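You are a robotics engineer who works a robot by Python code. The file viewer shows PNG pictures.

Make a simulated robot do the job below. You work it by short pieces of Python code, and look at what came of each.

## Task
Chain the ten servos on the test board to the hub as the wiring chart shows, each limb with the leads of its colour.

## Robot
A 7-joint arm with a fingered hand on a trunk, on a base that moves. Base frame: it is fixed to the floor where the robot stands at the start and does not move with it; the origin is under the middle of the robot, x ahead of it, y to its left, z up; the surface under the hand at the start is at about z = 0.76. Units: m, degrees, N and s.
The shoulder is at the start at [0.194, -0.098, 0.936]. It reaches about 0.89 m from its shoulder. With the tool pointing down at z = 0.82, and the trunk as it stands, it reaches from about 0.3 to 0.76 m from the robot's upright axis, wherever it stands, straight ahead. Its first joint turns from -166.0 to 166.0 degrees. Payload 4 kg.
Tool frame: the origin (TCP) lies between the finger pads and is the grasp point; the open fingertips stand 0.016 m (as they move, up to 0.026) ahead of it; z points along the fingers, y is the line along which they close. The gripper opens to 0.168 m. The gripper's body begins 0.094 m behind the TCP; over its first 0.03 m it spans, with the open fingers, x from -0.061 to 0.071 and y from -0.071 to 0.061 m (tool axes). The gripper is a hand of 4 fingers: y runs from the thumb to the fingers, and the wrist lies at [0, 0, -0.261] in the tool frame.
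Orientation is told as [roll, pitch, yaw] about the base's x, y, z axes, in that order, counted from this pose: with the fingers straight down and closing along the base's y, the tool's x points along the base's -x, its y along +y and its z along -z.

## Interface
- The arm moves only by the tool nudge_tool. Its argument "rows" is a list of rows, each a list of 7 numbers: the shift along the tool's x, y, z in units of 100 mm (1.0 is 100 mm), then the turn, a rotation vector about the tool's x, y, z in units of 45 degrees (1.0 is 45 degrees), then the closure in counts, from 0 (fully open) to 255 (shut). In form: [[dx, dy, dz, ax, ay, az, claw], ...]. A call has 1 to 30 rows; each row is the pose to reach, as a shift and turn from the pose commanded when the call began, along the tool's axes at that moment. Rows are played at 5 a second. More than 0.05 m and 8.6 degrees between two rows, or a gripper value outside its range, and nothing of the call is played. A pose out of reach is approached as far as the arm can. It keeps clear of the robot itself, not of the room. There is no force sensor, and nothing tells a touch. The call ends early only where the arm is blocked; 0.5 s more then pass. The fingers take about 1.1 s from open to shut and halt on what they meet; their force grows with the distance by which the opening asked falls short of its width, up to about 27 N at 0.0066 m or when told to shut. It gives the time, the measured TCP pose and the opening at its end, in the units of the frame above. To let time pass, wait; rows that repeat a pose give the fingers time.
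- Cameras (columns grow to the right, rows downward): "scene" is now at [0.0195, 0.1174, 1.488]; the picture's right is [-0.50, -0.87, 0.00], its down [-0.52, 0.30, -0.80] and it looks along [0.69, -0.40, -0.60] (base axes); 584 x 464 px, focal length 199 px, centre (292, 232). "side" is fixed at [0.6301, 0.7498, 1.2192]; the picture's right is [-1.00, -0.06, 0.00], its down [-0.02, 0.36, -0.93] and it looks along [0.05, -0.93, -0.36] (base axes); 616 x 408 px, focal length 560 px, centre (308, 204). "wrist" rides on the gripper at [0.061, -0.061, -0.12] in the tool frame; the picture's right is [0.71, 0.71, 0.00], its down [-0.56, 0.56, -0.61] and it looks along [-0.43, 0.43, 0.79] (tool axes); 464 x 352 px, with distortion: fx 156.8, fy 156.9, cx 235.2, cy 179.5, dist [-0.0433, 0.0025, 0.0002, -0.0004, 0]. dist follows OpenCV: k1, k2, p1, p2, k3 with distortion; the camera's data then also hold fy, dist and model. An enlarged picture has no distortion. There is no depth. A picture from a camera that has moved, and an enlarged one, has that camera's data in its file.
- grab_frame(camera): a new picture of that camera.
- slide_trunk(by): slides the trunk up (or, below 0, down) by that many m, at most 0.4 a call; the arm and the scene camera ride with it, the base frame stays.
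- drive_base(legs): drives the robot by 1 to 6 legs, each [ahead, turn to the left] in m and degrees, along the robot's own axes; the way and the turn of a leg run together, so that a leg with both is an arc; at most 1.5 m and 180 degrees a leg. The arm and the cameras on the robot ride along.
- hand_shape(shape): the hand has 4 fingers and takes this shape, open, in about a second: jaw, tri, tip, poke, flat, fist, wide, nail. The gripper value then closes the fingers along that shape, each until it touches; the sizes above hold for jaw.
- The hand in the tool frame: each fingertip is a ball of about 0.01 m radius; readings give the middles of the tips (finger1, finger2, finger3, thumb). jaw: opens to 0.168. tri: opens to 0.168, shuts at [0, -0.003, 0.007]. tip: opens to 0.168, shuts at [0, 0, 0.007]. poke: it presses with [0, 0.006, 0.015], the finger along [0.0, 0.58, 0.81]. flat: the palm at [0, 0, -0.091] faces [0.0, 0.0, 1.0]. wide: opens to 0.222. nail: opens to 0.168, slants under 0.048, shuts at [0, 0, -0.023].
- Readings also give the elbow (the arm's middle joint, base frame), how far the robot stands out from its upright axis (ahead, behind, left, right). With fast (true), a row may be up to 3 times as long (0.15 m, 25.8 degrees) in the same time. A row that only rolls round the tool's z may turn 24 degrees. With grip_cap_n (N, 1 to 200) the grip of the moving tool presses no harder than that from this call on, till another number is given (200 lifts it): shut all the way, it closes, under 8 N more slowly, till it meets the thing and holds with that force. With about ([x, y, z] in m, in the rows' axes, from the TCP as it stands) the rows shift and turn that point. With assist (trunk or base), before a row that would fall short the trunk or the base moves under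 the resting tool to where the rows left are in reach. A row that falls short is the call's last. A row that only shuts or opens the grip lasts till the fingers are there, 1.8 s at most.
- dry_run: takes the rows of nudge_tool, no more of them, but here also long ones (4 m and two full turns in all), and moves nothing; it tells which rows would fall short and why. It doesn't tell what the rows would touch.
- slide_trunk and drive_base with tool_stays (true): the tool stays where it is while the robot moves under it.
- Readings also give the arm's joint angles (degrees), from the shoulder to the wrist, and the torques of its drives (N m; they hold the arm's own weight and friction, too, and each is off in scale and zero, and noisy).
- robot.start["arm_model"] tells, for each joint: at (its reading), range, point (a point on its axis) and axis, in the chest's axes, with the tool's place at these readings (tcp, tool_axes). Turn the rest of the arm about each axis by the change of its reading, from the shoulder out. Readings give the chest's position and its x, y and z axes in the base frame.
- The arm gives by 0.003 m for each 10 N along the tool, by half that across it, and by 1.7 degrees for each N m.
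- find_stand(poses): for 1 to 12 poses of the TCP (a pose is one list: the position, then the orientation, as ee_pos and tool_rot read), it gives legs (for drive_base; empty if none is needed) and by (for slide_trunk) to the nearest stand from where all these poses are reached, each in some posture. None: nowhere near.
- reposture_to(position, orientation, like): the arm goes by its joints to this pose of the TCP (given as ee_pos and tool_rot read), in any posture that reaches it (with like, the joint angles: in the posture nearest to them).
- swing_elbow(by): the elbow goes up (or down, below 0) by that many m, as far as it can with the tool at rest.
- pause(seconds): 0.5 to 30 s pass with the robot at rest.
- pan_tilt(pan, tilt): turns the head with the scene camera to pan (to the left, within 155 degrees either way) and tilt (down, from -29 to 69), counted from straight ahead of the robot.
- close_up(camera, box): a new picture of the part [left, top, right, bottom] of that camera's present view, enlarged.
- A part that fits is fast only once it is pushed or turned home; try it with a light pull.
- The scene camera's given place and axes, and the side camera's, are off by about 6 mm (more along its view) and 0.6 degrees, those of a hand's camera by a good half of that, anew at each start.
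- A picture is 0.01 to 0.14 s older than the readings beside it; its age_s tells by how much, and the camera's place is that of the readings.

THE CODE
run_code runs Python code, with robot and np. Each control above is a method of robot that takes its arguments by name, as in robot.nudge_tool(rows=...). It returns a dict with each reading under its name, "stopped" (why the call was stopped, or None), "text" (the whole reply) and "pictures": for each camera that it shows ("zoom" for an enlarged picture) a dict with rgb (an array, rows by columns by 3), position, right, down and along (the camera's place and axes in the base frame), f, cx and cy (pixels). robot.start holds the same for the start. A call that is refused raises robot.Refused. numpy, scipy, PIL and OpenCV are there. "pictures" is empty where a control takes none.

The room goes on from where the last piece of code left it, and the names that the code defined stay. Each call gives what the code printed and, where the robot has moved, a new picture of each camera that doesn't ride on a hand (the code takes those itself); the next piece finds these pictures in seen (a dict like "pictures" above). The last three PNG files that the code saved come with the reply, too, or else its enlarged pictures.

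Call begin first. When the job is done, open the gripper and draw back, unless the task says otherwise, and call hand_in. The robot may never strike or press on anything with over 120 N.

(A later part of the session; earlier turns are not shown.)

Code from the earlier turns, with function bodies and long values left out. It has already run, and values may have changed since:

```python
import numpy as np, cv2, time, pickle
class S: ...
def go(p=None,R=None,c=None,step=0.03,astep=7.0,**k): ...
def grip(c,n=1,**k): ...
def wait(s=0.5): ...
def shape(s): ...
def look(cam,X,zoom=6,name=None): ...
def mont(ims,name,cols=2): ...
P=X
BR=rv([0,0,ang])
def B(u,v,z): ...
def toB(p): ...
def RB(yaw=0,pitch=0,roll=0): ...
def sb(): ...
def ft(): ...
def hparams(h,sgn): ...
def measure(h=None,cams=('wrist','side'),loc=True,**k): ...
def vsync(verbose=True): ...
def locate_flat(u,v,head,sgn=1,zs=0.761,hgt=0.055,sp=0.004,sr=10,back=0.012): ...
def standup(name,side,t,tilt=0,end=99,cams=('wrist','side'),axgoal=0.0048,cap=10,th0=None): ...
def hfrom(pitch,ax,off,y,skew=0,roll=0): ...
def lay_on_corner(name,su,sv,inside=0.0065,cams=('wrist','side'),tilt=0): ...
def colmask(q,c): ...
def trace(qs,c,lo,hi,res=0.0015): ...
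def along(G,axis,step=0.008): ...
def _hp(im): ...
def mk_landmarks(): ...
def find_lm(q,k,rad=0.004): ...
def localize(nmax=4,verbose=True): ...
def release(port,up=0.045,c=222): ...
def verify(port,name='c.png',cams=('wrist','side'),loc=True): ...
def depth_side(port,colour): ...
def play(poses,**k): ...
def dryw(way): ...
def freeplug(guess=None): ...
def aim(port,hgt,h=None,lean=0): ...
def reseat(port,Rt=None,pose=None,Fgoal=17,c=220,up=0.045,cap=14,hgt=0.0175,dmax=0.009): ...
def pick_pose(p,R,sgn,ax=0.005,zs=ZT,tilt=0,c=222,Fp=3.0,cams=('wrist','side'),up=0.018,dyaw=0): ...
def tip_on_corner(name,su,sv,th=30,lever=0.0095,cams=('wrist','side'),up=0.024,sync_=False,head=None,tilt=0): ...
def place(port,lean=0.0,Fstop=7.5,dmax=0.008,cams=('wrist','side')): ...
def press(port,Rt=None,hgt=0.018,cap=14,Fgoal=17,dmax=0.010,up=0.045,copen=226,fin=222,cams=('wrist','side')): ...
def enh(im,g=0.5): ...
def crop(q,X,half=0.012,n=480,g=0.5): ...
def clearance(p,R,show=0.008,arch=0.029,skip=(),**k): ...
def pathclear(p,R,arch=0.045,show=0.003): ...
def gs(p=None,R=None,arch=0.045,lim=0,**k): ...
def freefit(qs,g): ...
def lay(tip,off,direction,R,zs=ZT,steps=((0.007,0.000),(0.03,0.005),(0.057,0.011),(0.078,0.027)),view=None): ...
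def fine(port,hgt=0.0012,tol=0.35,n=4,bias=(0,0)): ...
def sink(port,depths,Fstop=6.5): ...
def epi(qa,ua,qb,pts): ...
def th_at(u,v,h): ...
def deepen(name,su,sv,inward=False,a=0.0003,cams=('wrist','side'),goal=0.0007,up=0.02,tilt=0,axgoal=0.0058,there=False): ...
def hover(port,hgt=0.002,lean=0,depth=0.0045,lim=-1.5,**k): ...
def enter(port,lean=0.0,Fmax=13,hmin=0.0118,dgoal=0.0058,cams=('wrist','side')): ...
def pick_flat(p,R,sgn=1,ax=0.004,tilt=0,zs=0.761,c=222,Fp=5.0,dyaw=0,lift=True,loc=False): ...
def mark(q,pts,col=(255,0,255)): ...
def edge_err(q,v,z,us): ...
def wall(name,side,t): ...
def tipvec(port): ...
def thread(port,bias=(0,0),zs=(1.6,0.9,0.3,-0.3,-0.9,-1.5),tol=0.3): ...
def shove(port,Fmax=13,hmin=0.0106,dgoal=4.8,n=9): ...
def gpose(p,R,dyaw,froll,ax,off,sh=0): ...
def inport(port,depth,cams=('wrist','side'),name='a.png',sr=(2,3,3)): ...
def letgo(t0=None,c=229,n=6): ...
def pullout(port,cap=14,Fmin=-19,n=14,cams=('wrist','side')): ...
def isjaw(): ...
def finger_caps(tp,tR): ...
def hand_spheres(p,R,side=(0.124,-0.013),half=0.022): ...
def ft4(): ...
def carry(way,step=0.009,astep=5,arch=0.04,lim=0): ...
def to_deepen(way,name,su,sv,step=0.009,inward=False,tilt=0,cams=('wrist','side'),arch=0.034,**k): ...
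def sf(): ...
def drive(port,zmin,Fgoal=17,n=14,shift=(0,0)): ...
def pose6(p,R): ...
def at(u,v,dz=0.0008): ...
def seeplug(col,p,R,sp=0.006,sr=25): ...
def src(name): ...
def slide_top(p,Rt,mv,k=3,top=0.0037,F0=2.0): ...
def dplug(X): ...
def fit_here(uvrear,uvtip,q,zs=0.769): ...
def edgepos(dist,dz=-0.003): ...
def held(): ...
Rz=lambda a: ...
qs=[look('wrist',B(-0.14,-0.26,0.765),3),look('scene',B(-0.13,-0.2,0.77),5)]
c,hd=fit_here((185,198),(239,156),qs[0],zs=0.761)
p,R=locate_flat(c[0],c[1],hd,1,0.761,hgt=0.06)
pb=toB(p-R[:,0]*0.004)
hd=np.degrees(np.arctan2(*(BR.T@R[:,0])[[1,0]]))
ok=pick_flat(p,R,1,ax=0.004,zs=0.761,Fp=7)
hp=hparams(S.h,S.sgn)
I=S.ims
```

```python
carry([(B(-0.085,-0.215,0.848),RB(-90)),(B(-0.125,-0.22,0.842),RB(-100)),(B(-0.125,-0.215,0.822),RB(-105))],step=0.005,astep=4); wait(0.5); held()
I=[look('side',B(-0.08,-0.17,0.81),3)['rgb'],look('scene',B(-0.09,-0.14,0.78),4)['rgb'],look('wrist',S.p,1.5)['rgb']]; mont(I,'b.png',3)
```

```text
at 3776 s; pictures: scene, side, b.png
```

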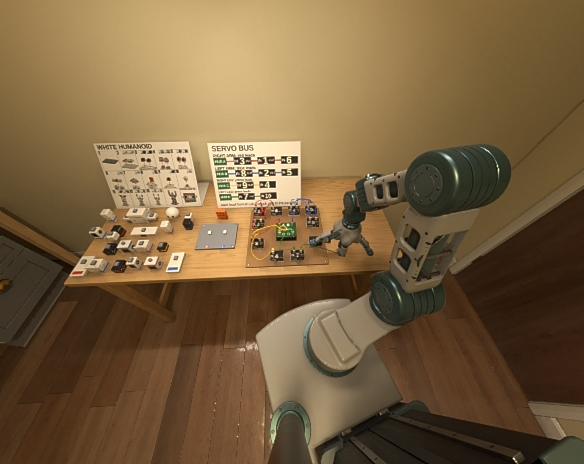

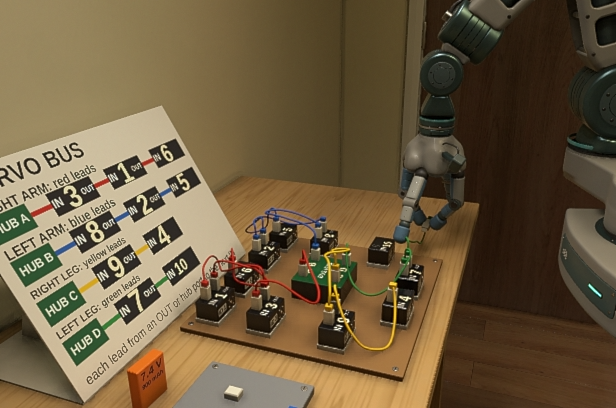

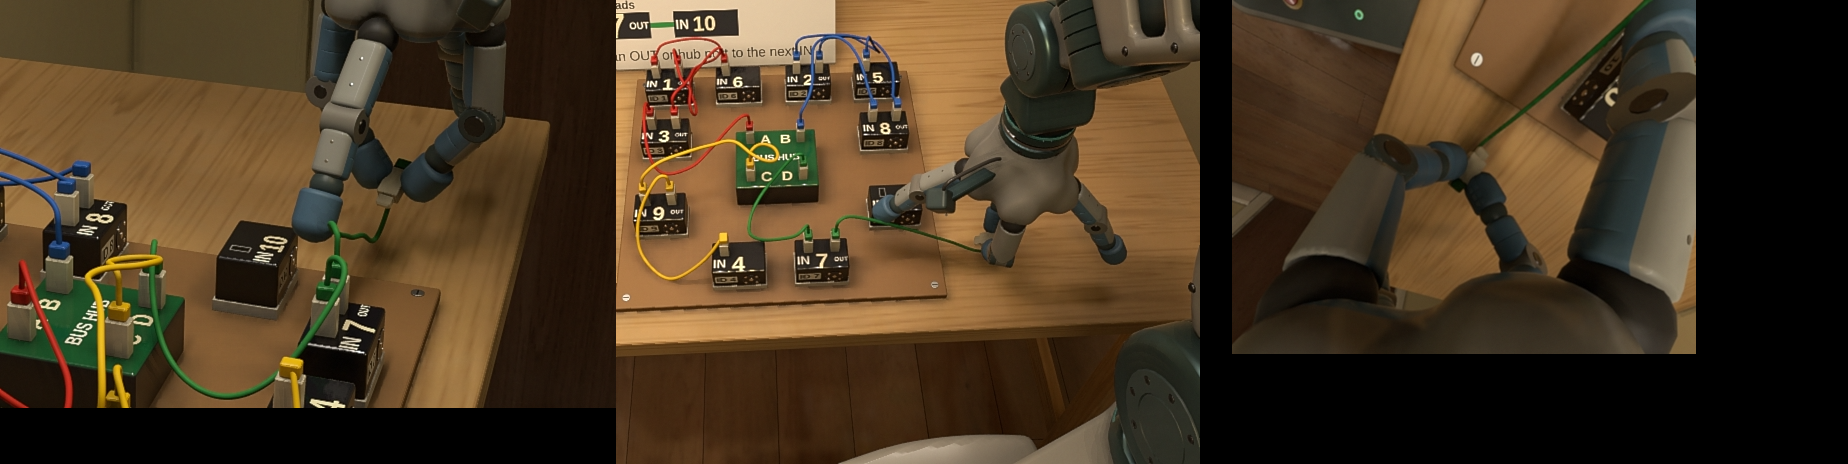

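```python
carry([(B(-0.118,-0.185,0.822),RB(-107)),(B(-0.085,-0.183,0.823),RB(-103)),(B(-0.056,-0.182,0.825),RB(-90))],step=0.004,astep=3); wait(0.5); held(); vsync(False); measure(loc=False,n=2,sr=(3,8,3))
I=[look('side',B(-0.07,-0.16,0.80),4)['rgb'],look('scene',B(-0.09,-0.14,0.78),5)['rgb'],look('wrist',S.p,2)['rgb']]; mont(I,'b.png',3)
```

```text
{'pitch': 32.2, 'ax': 0.0051, 'off': 0.0012, 'y': 0.0005} skew 2.3 roll -1.9 [0.46, 0.48] [(0.3, 0.7, -0.5)]
at 3782 s; pictures: scene, side, a.png, b.png
```

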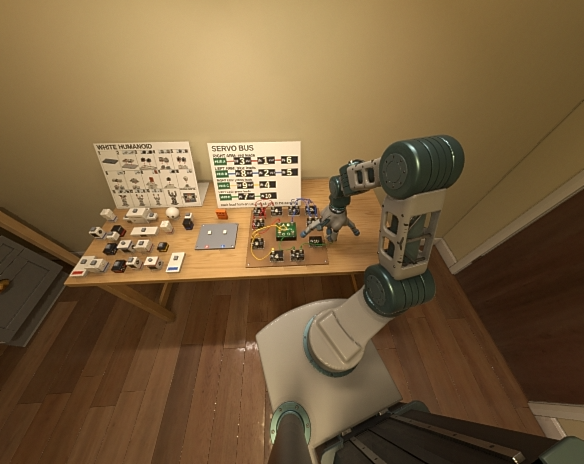

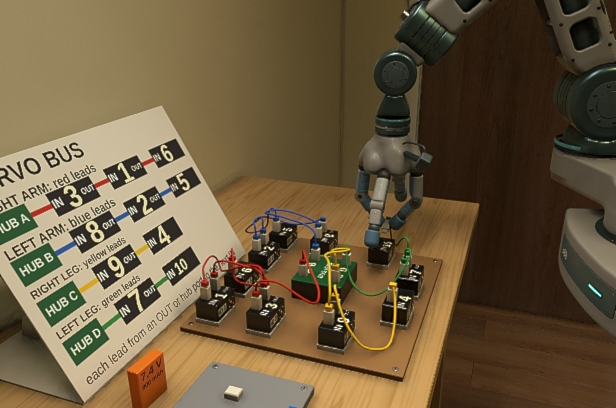

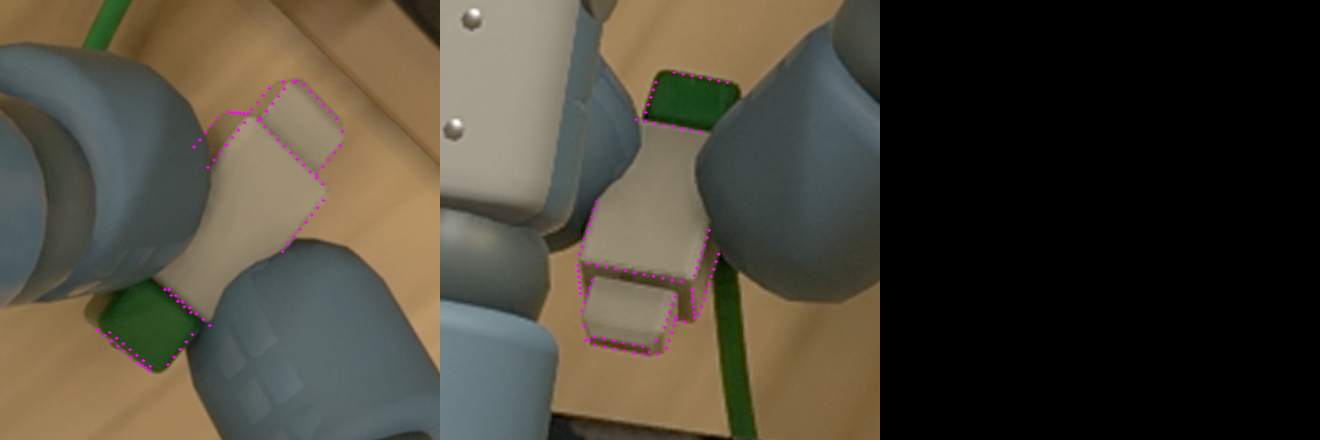

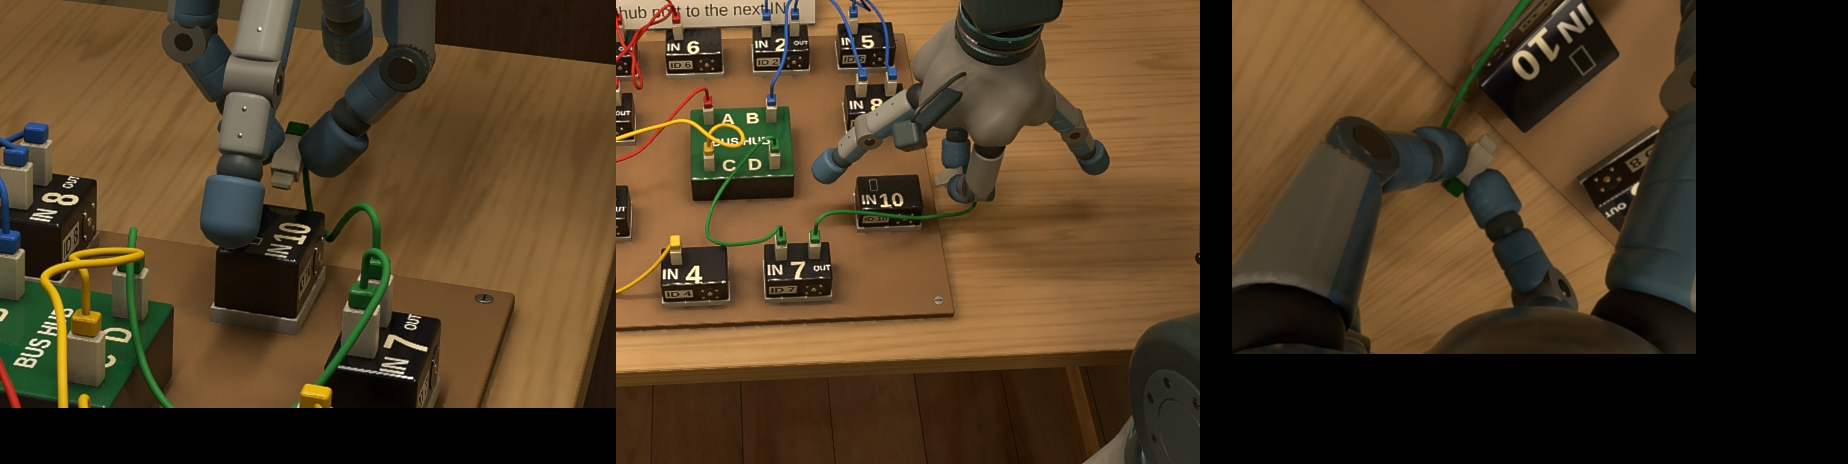

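```python
standup('10','R',-0.057,0,end=98); print(hparams(S.h,S.sgn))
I=[look('side',B(-0.07,-0.16,0.80),4)['rgb'],look('scene',B(-0.09,-0.14,0.78),5)['rgb'],look('wrist',S.p,2)['rgb']]; mont(I,'b.png',3)
```

```text
{}
loc 6 d [ 0.1 -0.4 -1.1] sig [0.13 0.16 0.17] res 14.6 tcp-cmd [-0.04  0.53 -0.05]
{'pitch': 31.4, 'ax': 0.0052, 'off': 0.0013, 'y': 0.0005} skew 2.0 roll -1.9 [0.48, 0.48] [(0.6, 1.4, -2.5)]
{'pitch': 42.2, 'ax': 0.0049, 'off': 0.0014, 'y': 0.0004} skew 2.1 roll -1.6 [0.41, 0.42] [(0.0, 0.0, -0.0)]
{'pitch': 87.2, 'ax': 0.0038, 'off': 0.0023, 'y': 0.0002} skew 0.4 roll -0.3 [0.43, 0.44] [(0.2, 1.2, -0.7), (0.1, 0.3, -0.7), (0.1, 0.9, -0.7)]
w=7.6 f2=[ 0.4 12.   5.9] th=[ -0.1 -10.3   4.7] side=[98.3  4.5] z=0.8393 tq=[-14.48, -4.35]
{'pitch': 87.2, 'ax': 0.0038, 'off': 0.0023, 'y': 0.0002}
at 3795 s; pictures: scene, side, a.png, b.png
```

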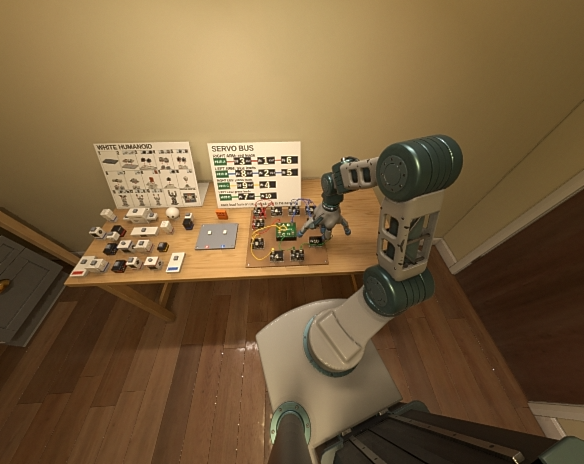

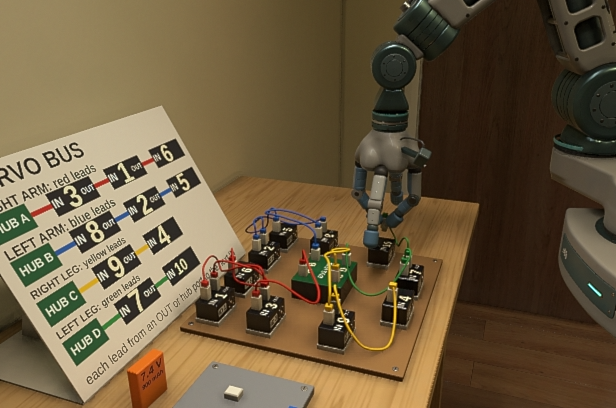

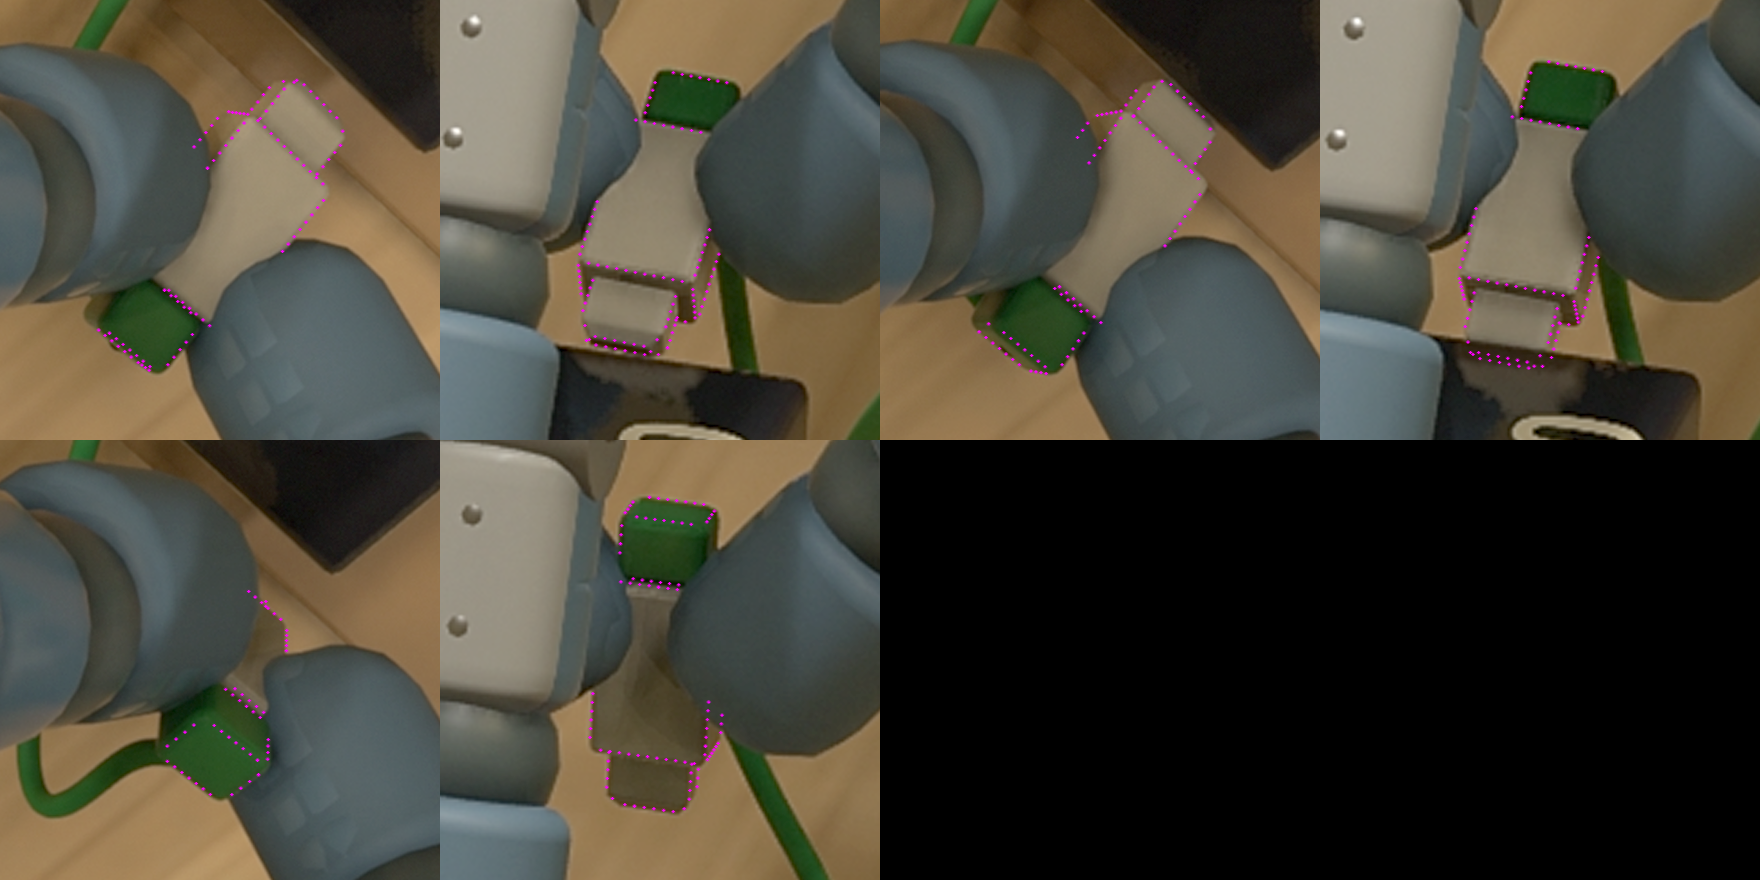

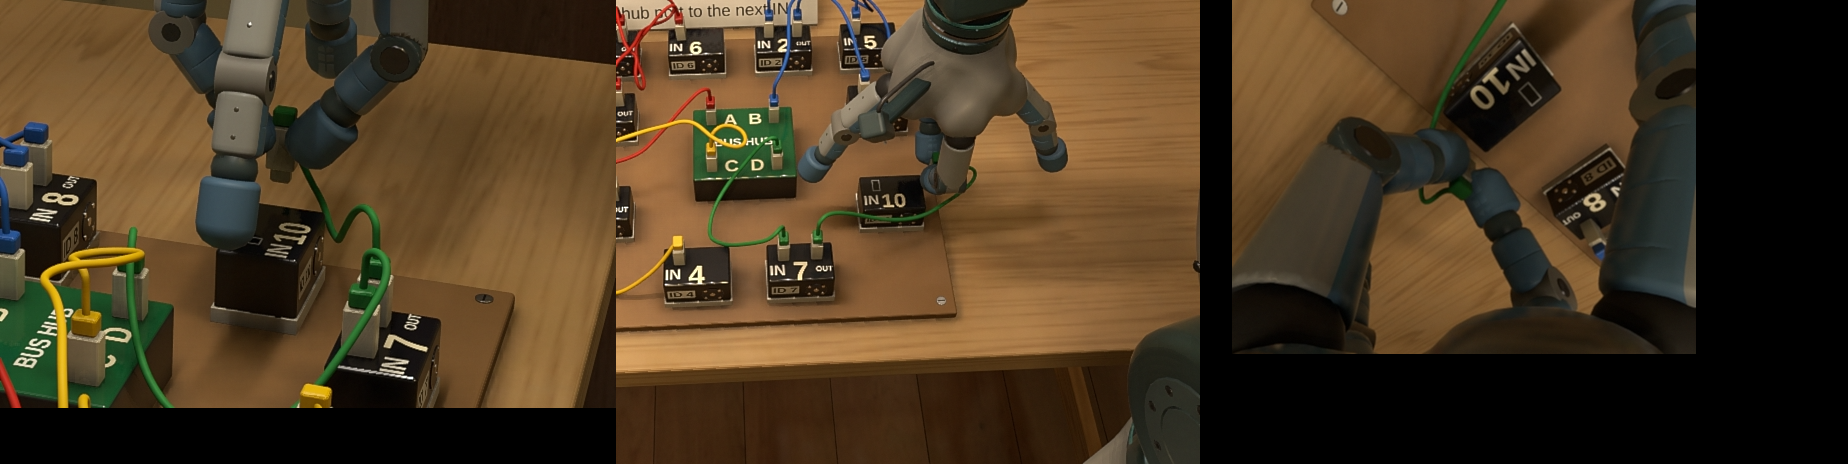

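```python
print(hover('i10',0.002)); I=S.ims
e,F=thread('i10',bias=(0,0.7)); print(e,F); mont(I+S.ims,'a.png',4)
mont([look('side',B(-0.06,-0.13,0.81),5)['rgb'],look('scene',B(-0.09,-0.14,0.78),5)['rgb'],look('wrist',S.p,2)['rgb']],'b.png',3)
```

```text
rot [ -0.4  -2.8 -90.3] {}
loc 5 d [-0.8  0.2  2. ] sig [0.15 0.17 0.17] res 0.6 tcp-cmd [-0.77  0.15  0.38]
{'pitch': 87.4, 'ax': 0.0041, 'off': 0.0023, 'y': -0.0002} skew 1.3 roll -0.2 [0.41, 0.36] [(0.0, 0.2, -0.0), (0.0, 0.0, -0.0)]
  i10: tip du -0.68 dv -0.01 dz 2.15 mm; tilt about u -0.4 v -1.3 yaw 0.2
(array([-0.6765, -0.0138,  2.1517]), array([-0.4221, -1.2884,  0.169 ]))
thread [(0.4, 1.0, 1.5, 0.9), (-0.0, 1.0, 0.6, -0.0), (-0.0, 1.0, 0.6, -0.8), (-0.8, 1.1, 0.0, 2.1), (-0.3, 0.2, -1.2, 2.8), (-0.3, 0.2, -1.2, 3.1)]
{'pitch': 85.6, 'ax': 0.0036, 'off': 0.0021, 'y': -0.0003} skew 1.0 roll -0.0 [0.36, 0.33] [(0.0, 0.1, -0.0)]
  i10: tip du -0.46 dv 1.08 dz -0.70 mm; tilt about u 1.9 v -0.2 yaw -0.1
[-0.4561  1.0847 -0.7023] 3.1
at 3810 s; pictures: scene, side, a.png, b.png
```

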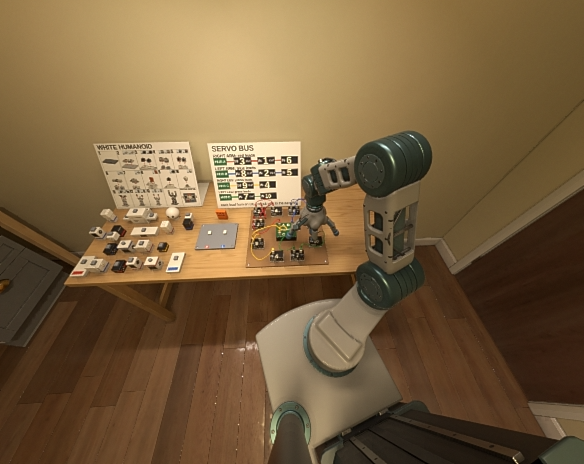

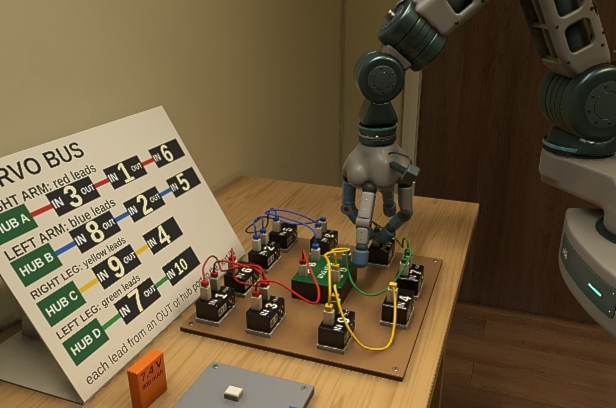

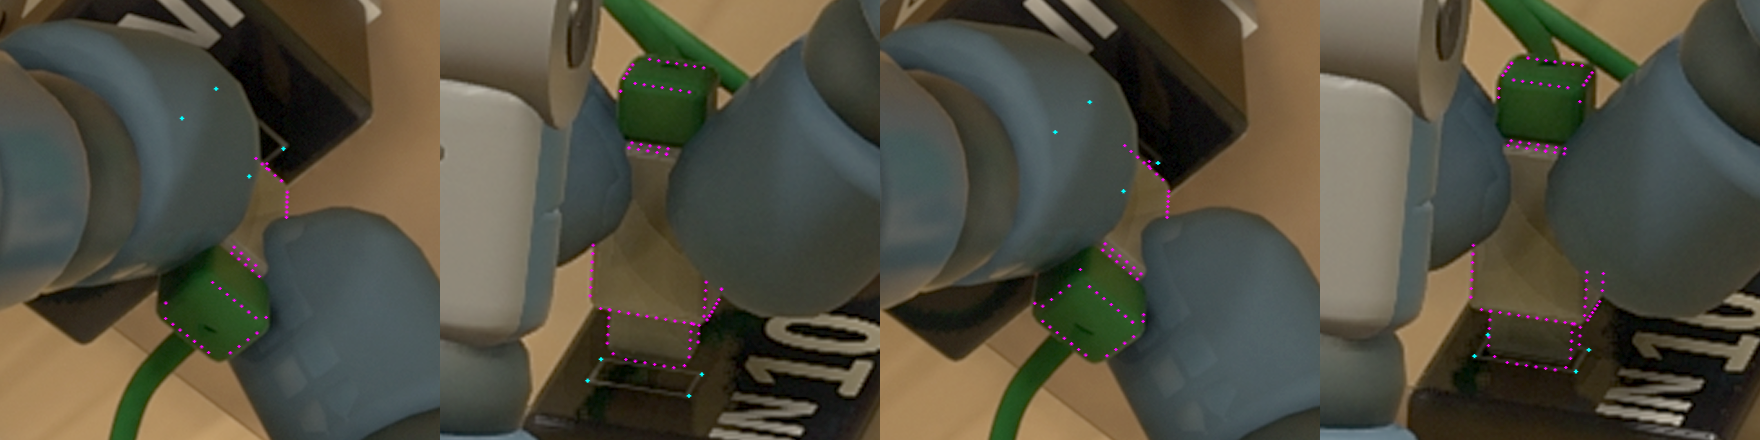

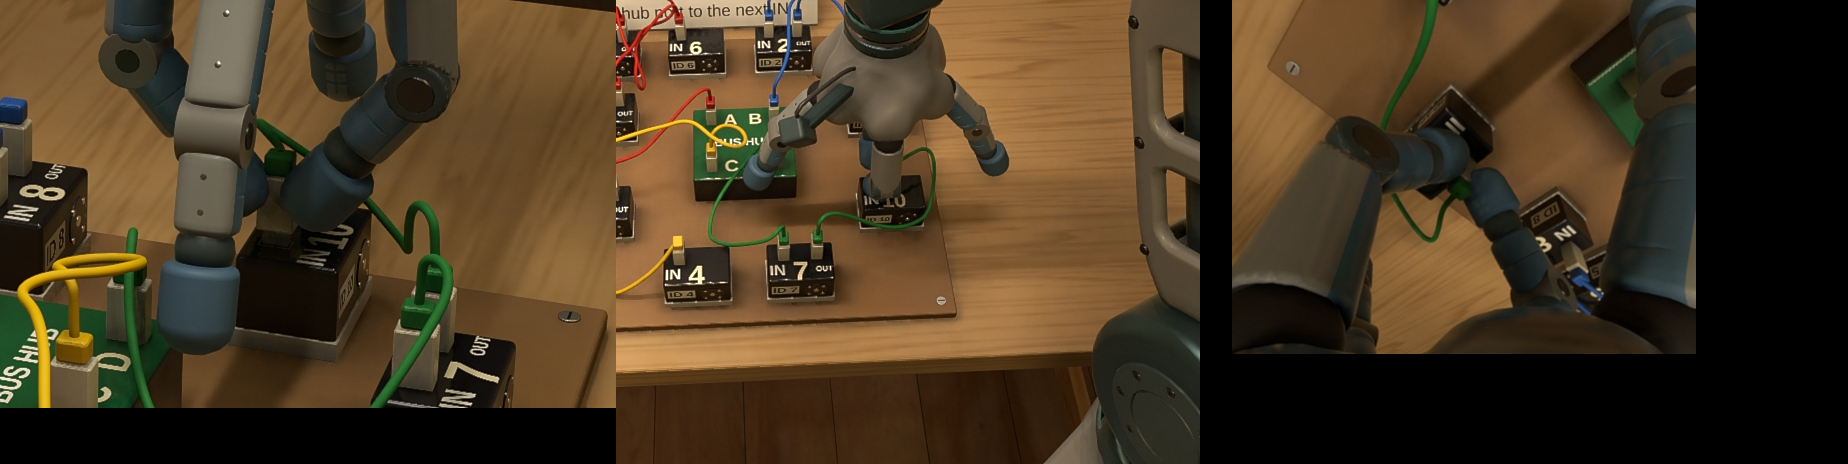

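```python
ok=shove('i10',Fmax=12.5,dgoal=5); print(ok,ft(),S.depth); mont(S.ims,'b.png',4)
if S.depth>0.003:
    letgo(c=229); inport('i10',S.depth)
```

```text
shove [(4.3, 1.4), (6.1, 1.9), (6.5, 1.9), (7.8, 2.8), (9.1, 3.7), (10.5, 4.7), (10.2, 4.7), (8.2, 6.4)]
{'pitch': 88.3, 'ax': 0.0025, 'off': 0.0022, 'y': -0.0007} skew 1.8 roll -0.6 [0.38, 0.31] [(0.0, 0.1, -0.0), (0.0, 0.0, -0.0)]
  i10: tip du -0.03 dv 1.10 dz -5.28 mm; tilt about u -0.7 v -1.0 yaw 0.5
True w=9.1 f2=[-0.2 10.9  4.9] th=[  0.3 -11.4   4.7] side=[97.2  5.6] z=0.8239 tq=[-11.74, -2.78] 0.005280206694769696
ease [6.6, 3.3, 2.8, 0.6]
w=17.0 f2=[ 0.3 18.   6.5] th=[ -0.2 -16.6   7.2] side=[123.4 -12.7] z=0.8246 tq=[-15.05, -4.01]
inport [0.36, 0.37]  i10: tip du -0.07 dv 0.96 dz -5.39 mm; tilt about u 0.7 v 1.0 yaw 0.2
at 3824 s; pictures: scene, side, b.png, a.png
```

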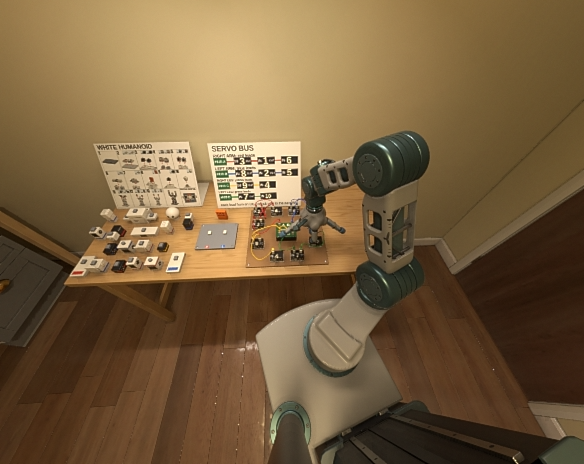

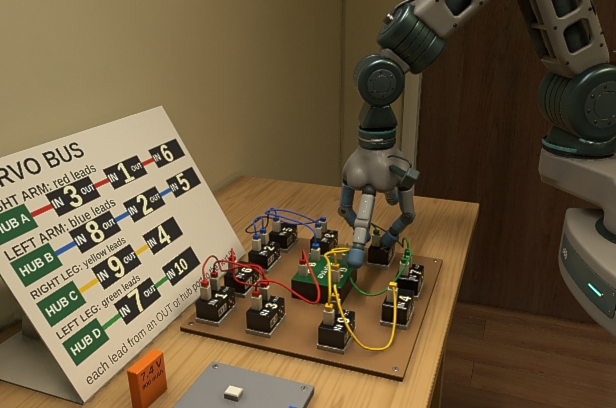

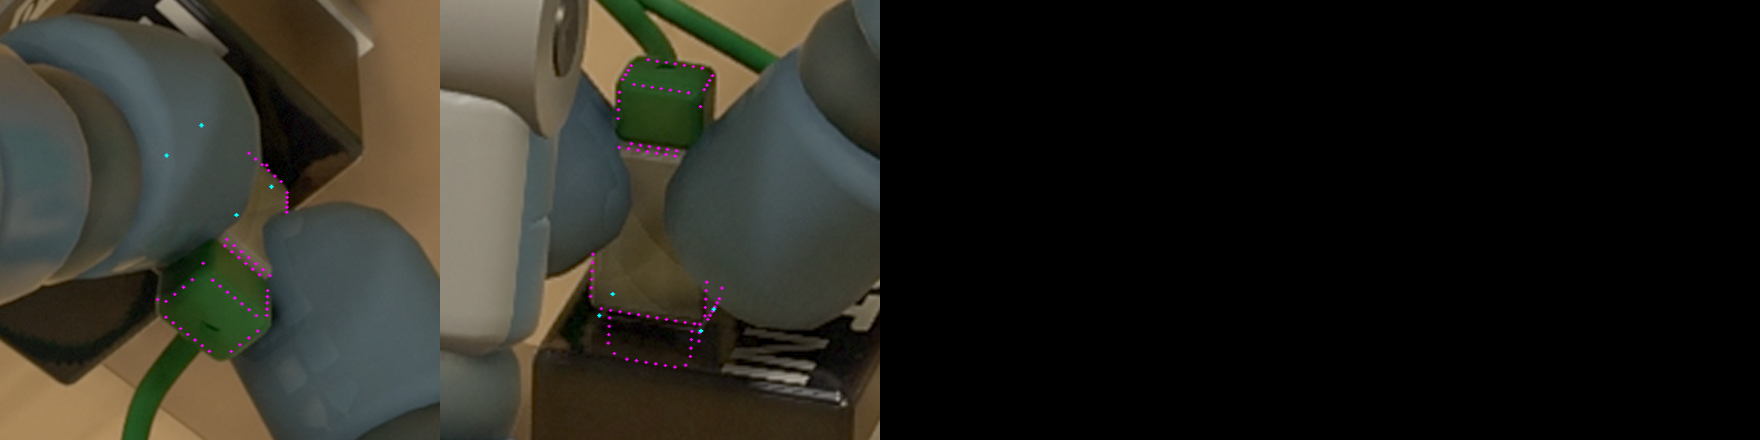

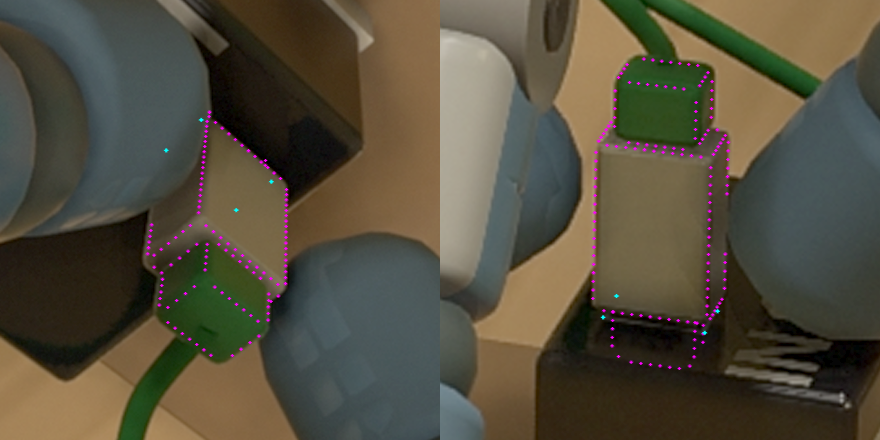

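```python
print(press('i10',RB(-90),hgt=0.0175,dmax=0.012,copen=229,duv=(0,0.0007)))
grip(205); go(S.cp+[0,0,0.06],step=0.008); sb(); print(sorted(S.used), len(S.used))
```

```text
w=9.0 f2=[ 0.  13.3  7. ] th=[  0.  -12.3   6.3] side=[113.6  -3.7] z=0.8278 tq=[-15.2, -4.19]
press [(4.8, 1.3), (6.8, 1.6), (9.4, 1.7), (9.6, 2.2), (10.9, 3.7), (12.4, 4.1), (14.6, 4.4), (16.0, 4.6), (18.4, 5.2)]
verify [0.34, 0.38]  i10: tip du -0.16 dv 0.85 dz -7.08 mm; tilt about u -0.1 v 0.4 yaw 1.1
True
t 3845.2 B [-0.0536 -0.1104  0.9249] cmdB [-0.0531 -0.1111  0.9252] rotB [  0.    0.  -89.5] w 0.0328 q [66.8, -73.0, 5.3, 116.8, 0.1, 57.8, 23.0]
['A', 'B', 'C', 'D', 'i1', 'i10', 'i2', 'i3', 'i4', 'i5', 'i6', 'i7', 'i8', 'i9', 'o1', 'o2', 'o3', 'o7', 'o8', 'o9'] 20
at 3845 s; pictures: scene, side, c.png
```

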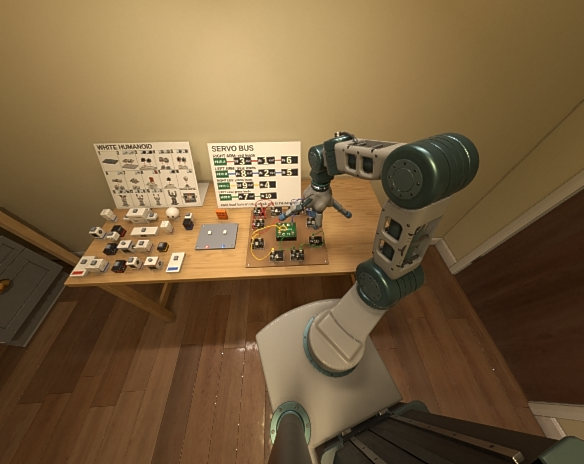

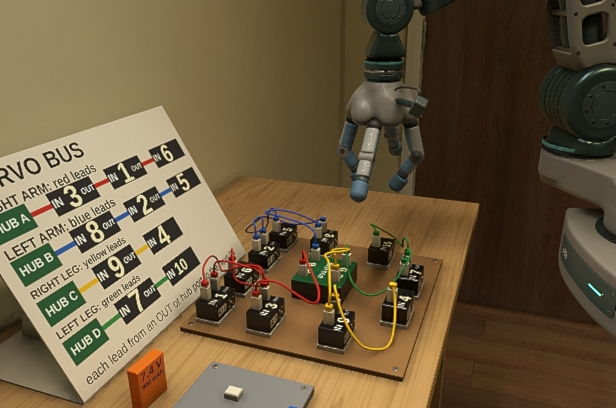

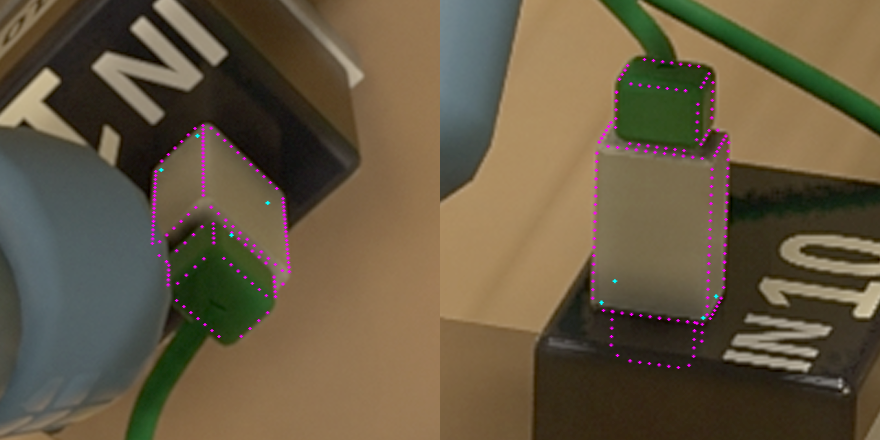

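```python
go(B(-0.05,-0.11,1.0),step=0.012); shape('jaw'); grip(120); go(B(-0.05,-0.33,1.02),RB(-45),step=0.02,astep=8); wait(0.5)
a=look('scene',B(0.25,0.1,0.9),3.2); b=look('scene',B(0,0,0.8),4.6); c=look('side',B(0.0,0.0,0.81),2)
from PIL import Image
Image.fromarray(a['rgb']).resize((876,696),Image.LANCZOS).save('a.png'); Image.fromarray(b['rgb']).resize((1168,928),Image.LANCZOS).save('b.png'); Image.fromarray(c['rgb']).resize((1232,816),Image.LANCZOS).save('c.png')
```

```text
at 3853 s; pictures: scene, side, a.png, b.png, c.png
```

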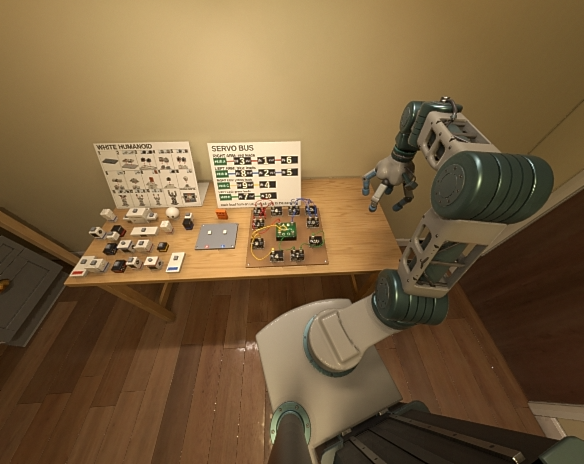

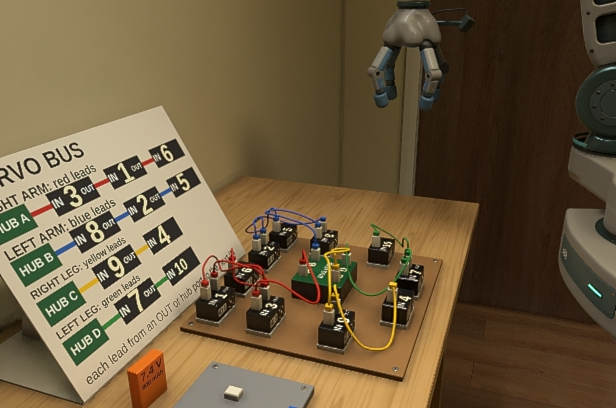

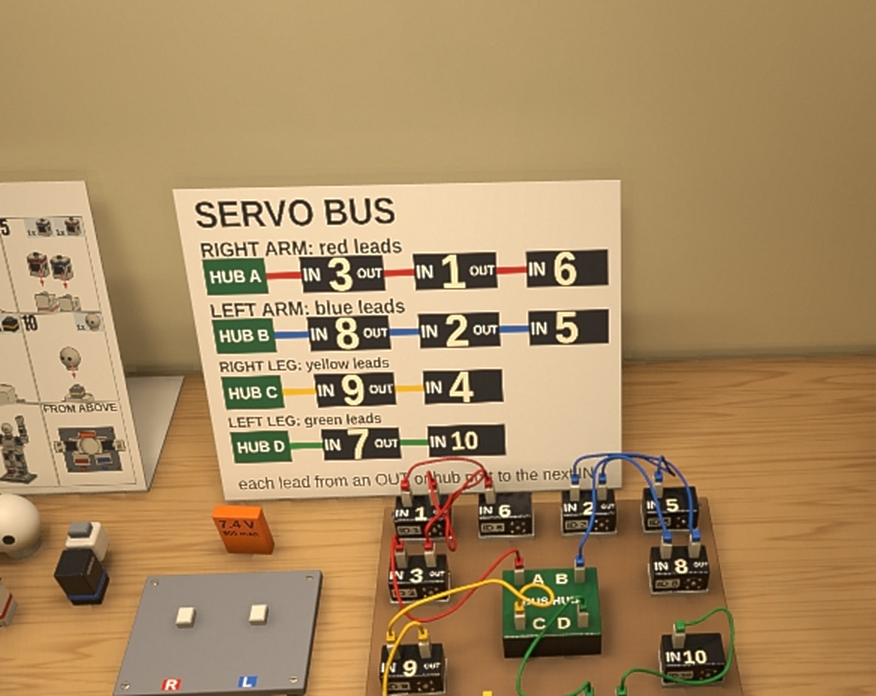

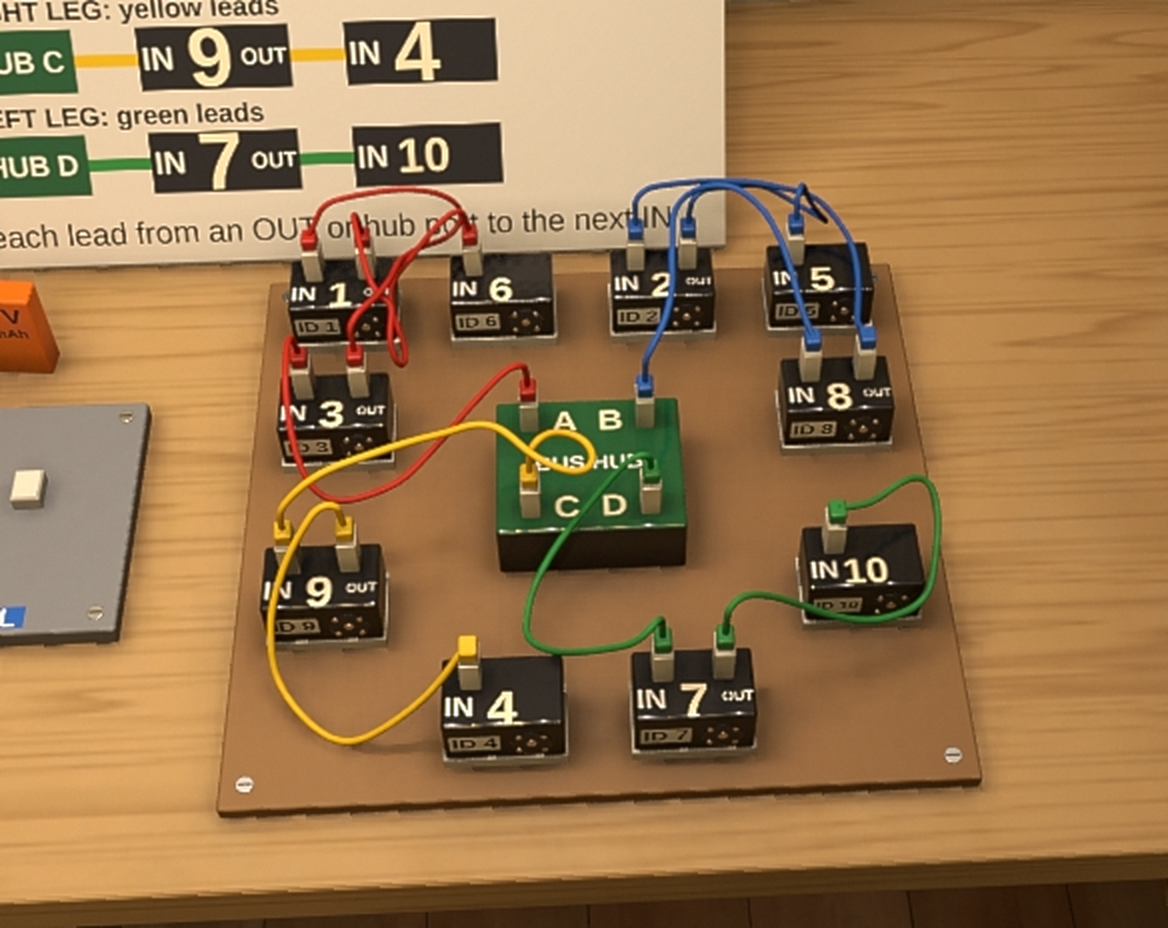

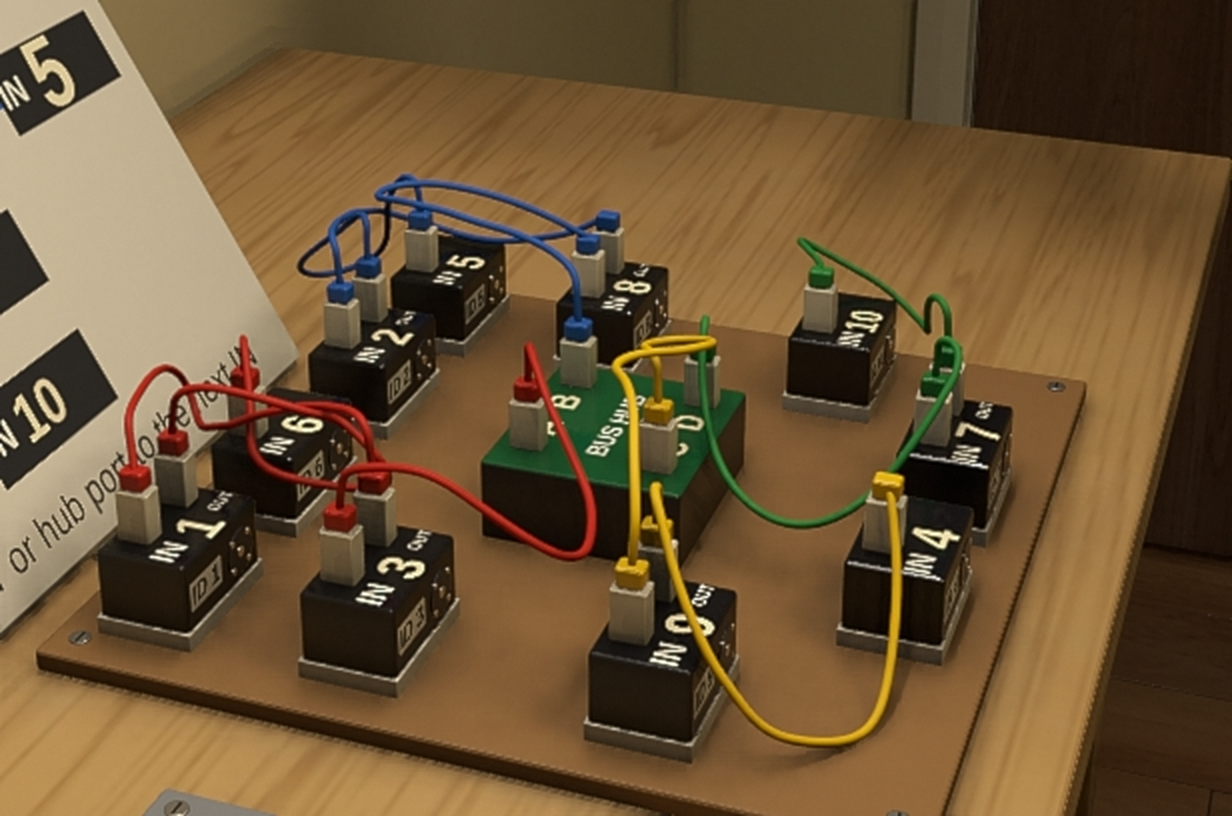

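```python
COL={**{n:'red' for n in 'A i3 o3 i1 o1 i6'.split()},**{n:'blue' for n in 'B i8 o8 i2 o2 i5'.split()},**{n:'yellow' for n in 'C i9 o9 i4'.split()},**{n:'green' for n in 'D i7 o7 i10'.split()}}
RES={}
def survey(stations,name):
    I=[]
    for (u,v),ports in stations:
        gs(B(u,v,0.925),RB(-45),step=0.02,astep=8,arch=0.075); wait(0.5); localize(verbose=False)
        for n in ports:
            S.colour=COL[n]; S.blue=COL[n]=='blue'; verify(n,name=None,loc=False); p,R=S.pl
            RES[n]=((p+R[:,0]*0.017-P[n])@BR*1e3).round(2); I+= [np.array(Image.fromarray(x).resize((300,300))) for x in S.ims]
    mont(I,name,6)
grip(100); go(B(-0.05,-0.2,0.96),step=0.02)
survey([((-0.075,-0.112),['i10']),((0.025,-0.125),['i8','o8']),((0.095,-0.112),['i5']),((0.095,-0.042),['i2','o2']),((0.0,-0.028),['B']),((-0.05,-0.028),['D']),((-0.13,-0.042),['i7','o7'])],'a.png')
```

```text
verify [0.32, 0.44]  i10: tip du 0.15 dv -0.03 dz -7.02 mm; tilt about u -1.5 v -0.5 yaw -1.3
verify [0.37, 0.36]  i8: tip du -0.28 dv 0.09 dz -6.85 mm; tilt about u -1.3 v 0.1 yaw -1.4
verify [0.38, 0.33]  o8: tip du -0.04 dv 1.04 dz -6.85 mm; tilt about u 1.0 v -0.0 yaw 1.2
verify [0.36, 0.38]  i5: tip du -0.19 dv -0.33 dz -6.76 mm; tilt about u -2.4 v 0.1 yaw -3.2
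verify [0.37, 0.39]  i2: tip du -0.18 dv 0.60 dz -6.74 mm; tilt about u -0.3 v 0.0 yaw -2.0
verify [0.31, 0.32]  o2: tip du -0.62 dv 1.28 dz -6.54 mm; tilt about u 1.9 v 0.5 yaw 1.2
verify [0.34, 0.41]  B: tip du 0.24 dv -0.20 dz -6.58 mm; tilt about u -2.2 v -1.0 yaw -1.4
verify [0.31, 0.3]  D: tip du 0.07 dv -0.55 dz -6.94 mm; tilt about u -1.9 v -0.8 yaw -2.5
verify [0.36, 0.38]  i7: tip du 0.04 dv -0.00 dz -6.89 mm; tilt about u -1.3 v -0.5 yaw -0.9
verify [0.36, 0.26]  o7: tip du -0.33 dv 1.38 dz -6.41 mm; tilt about u 1.8 v 0.8 yaw 1.4
at 3869 s; pictures: scene, side, a.png
```

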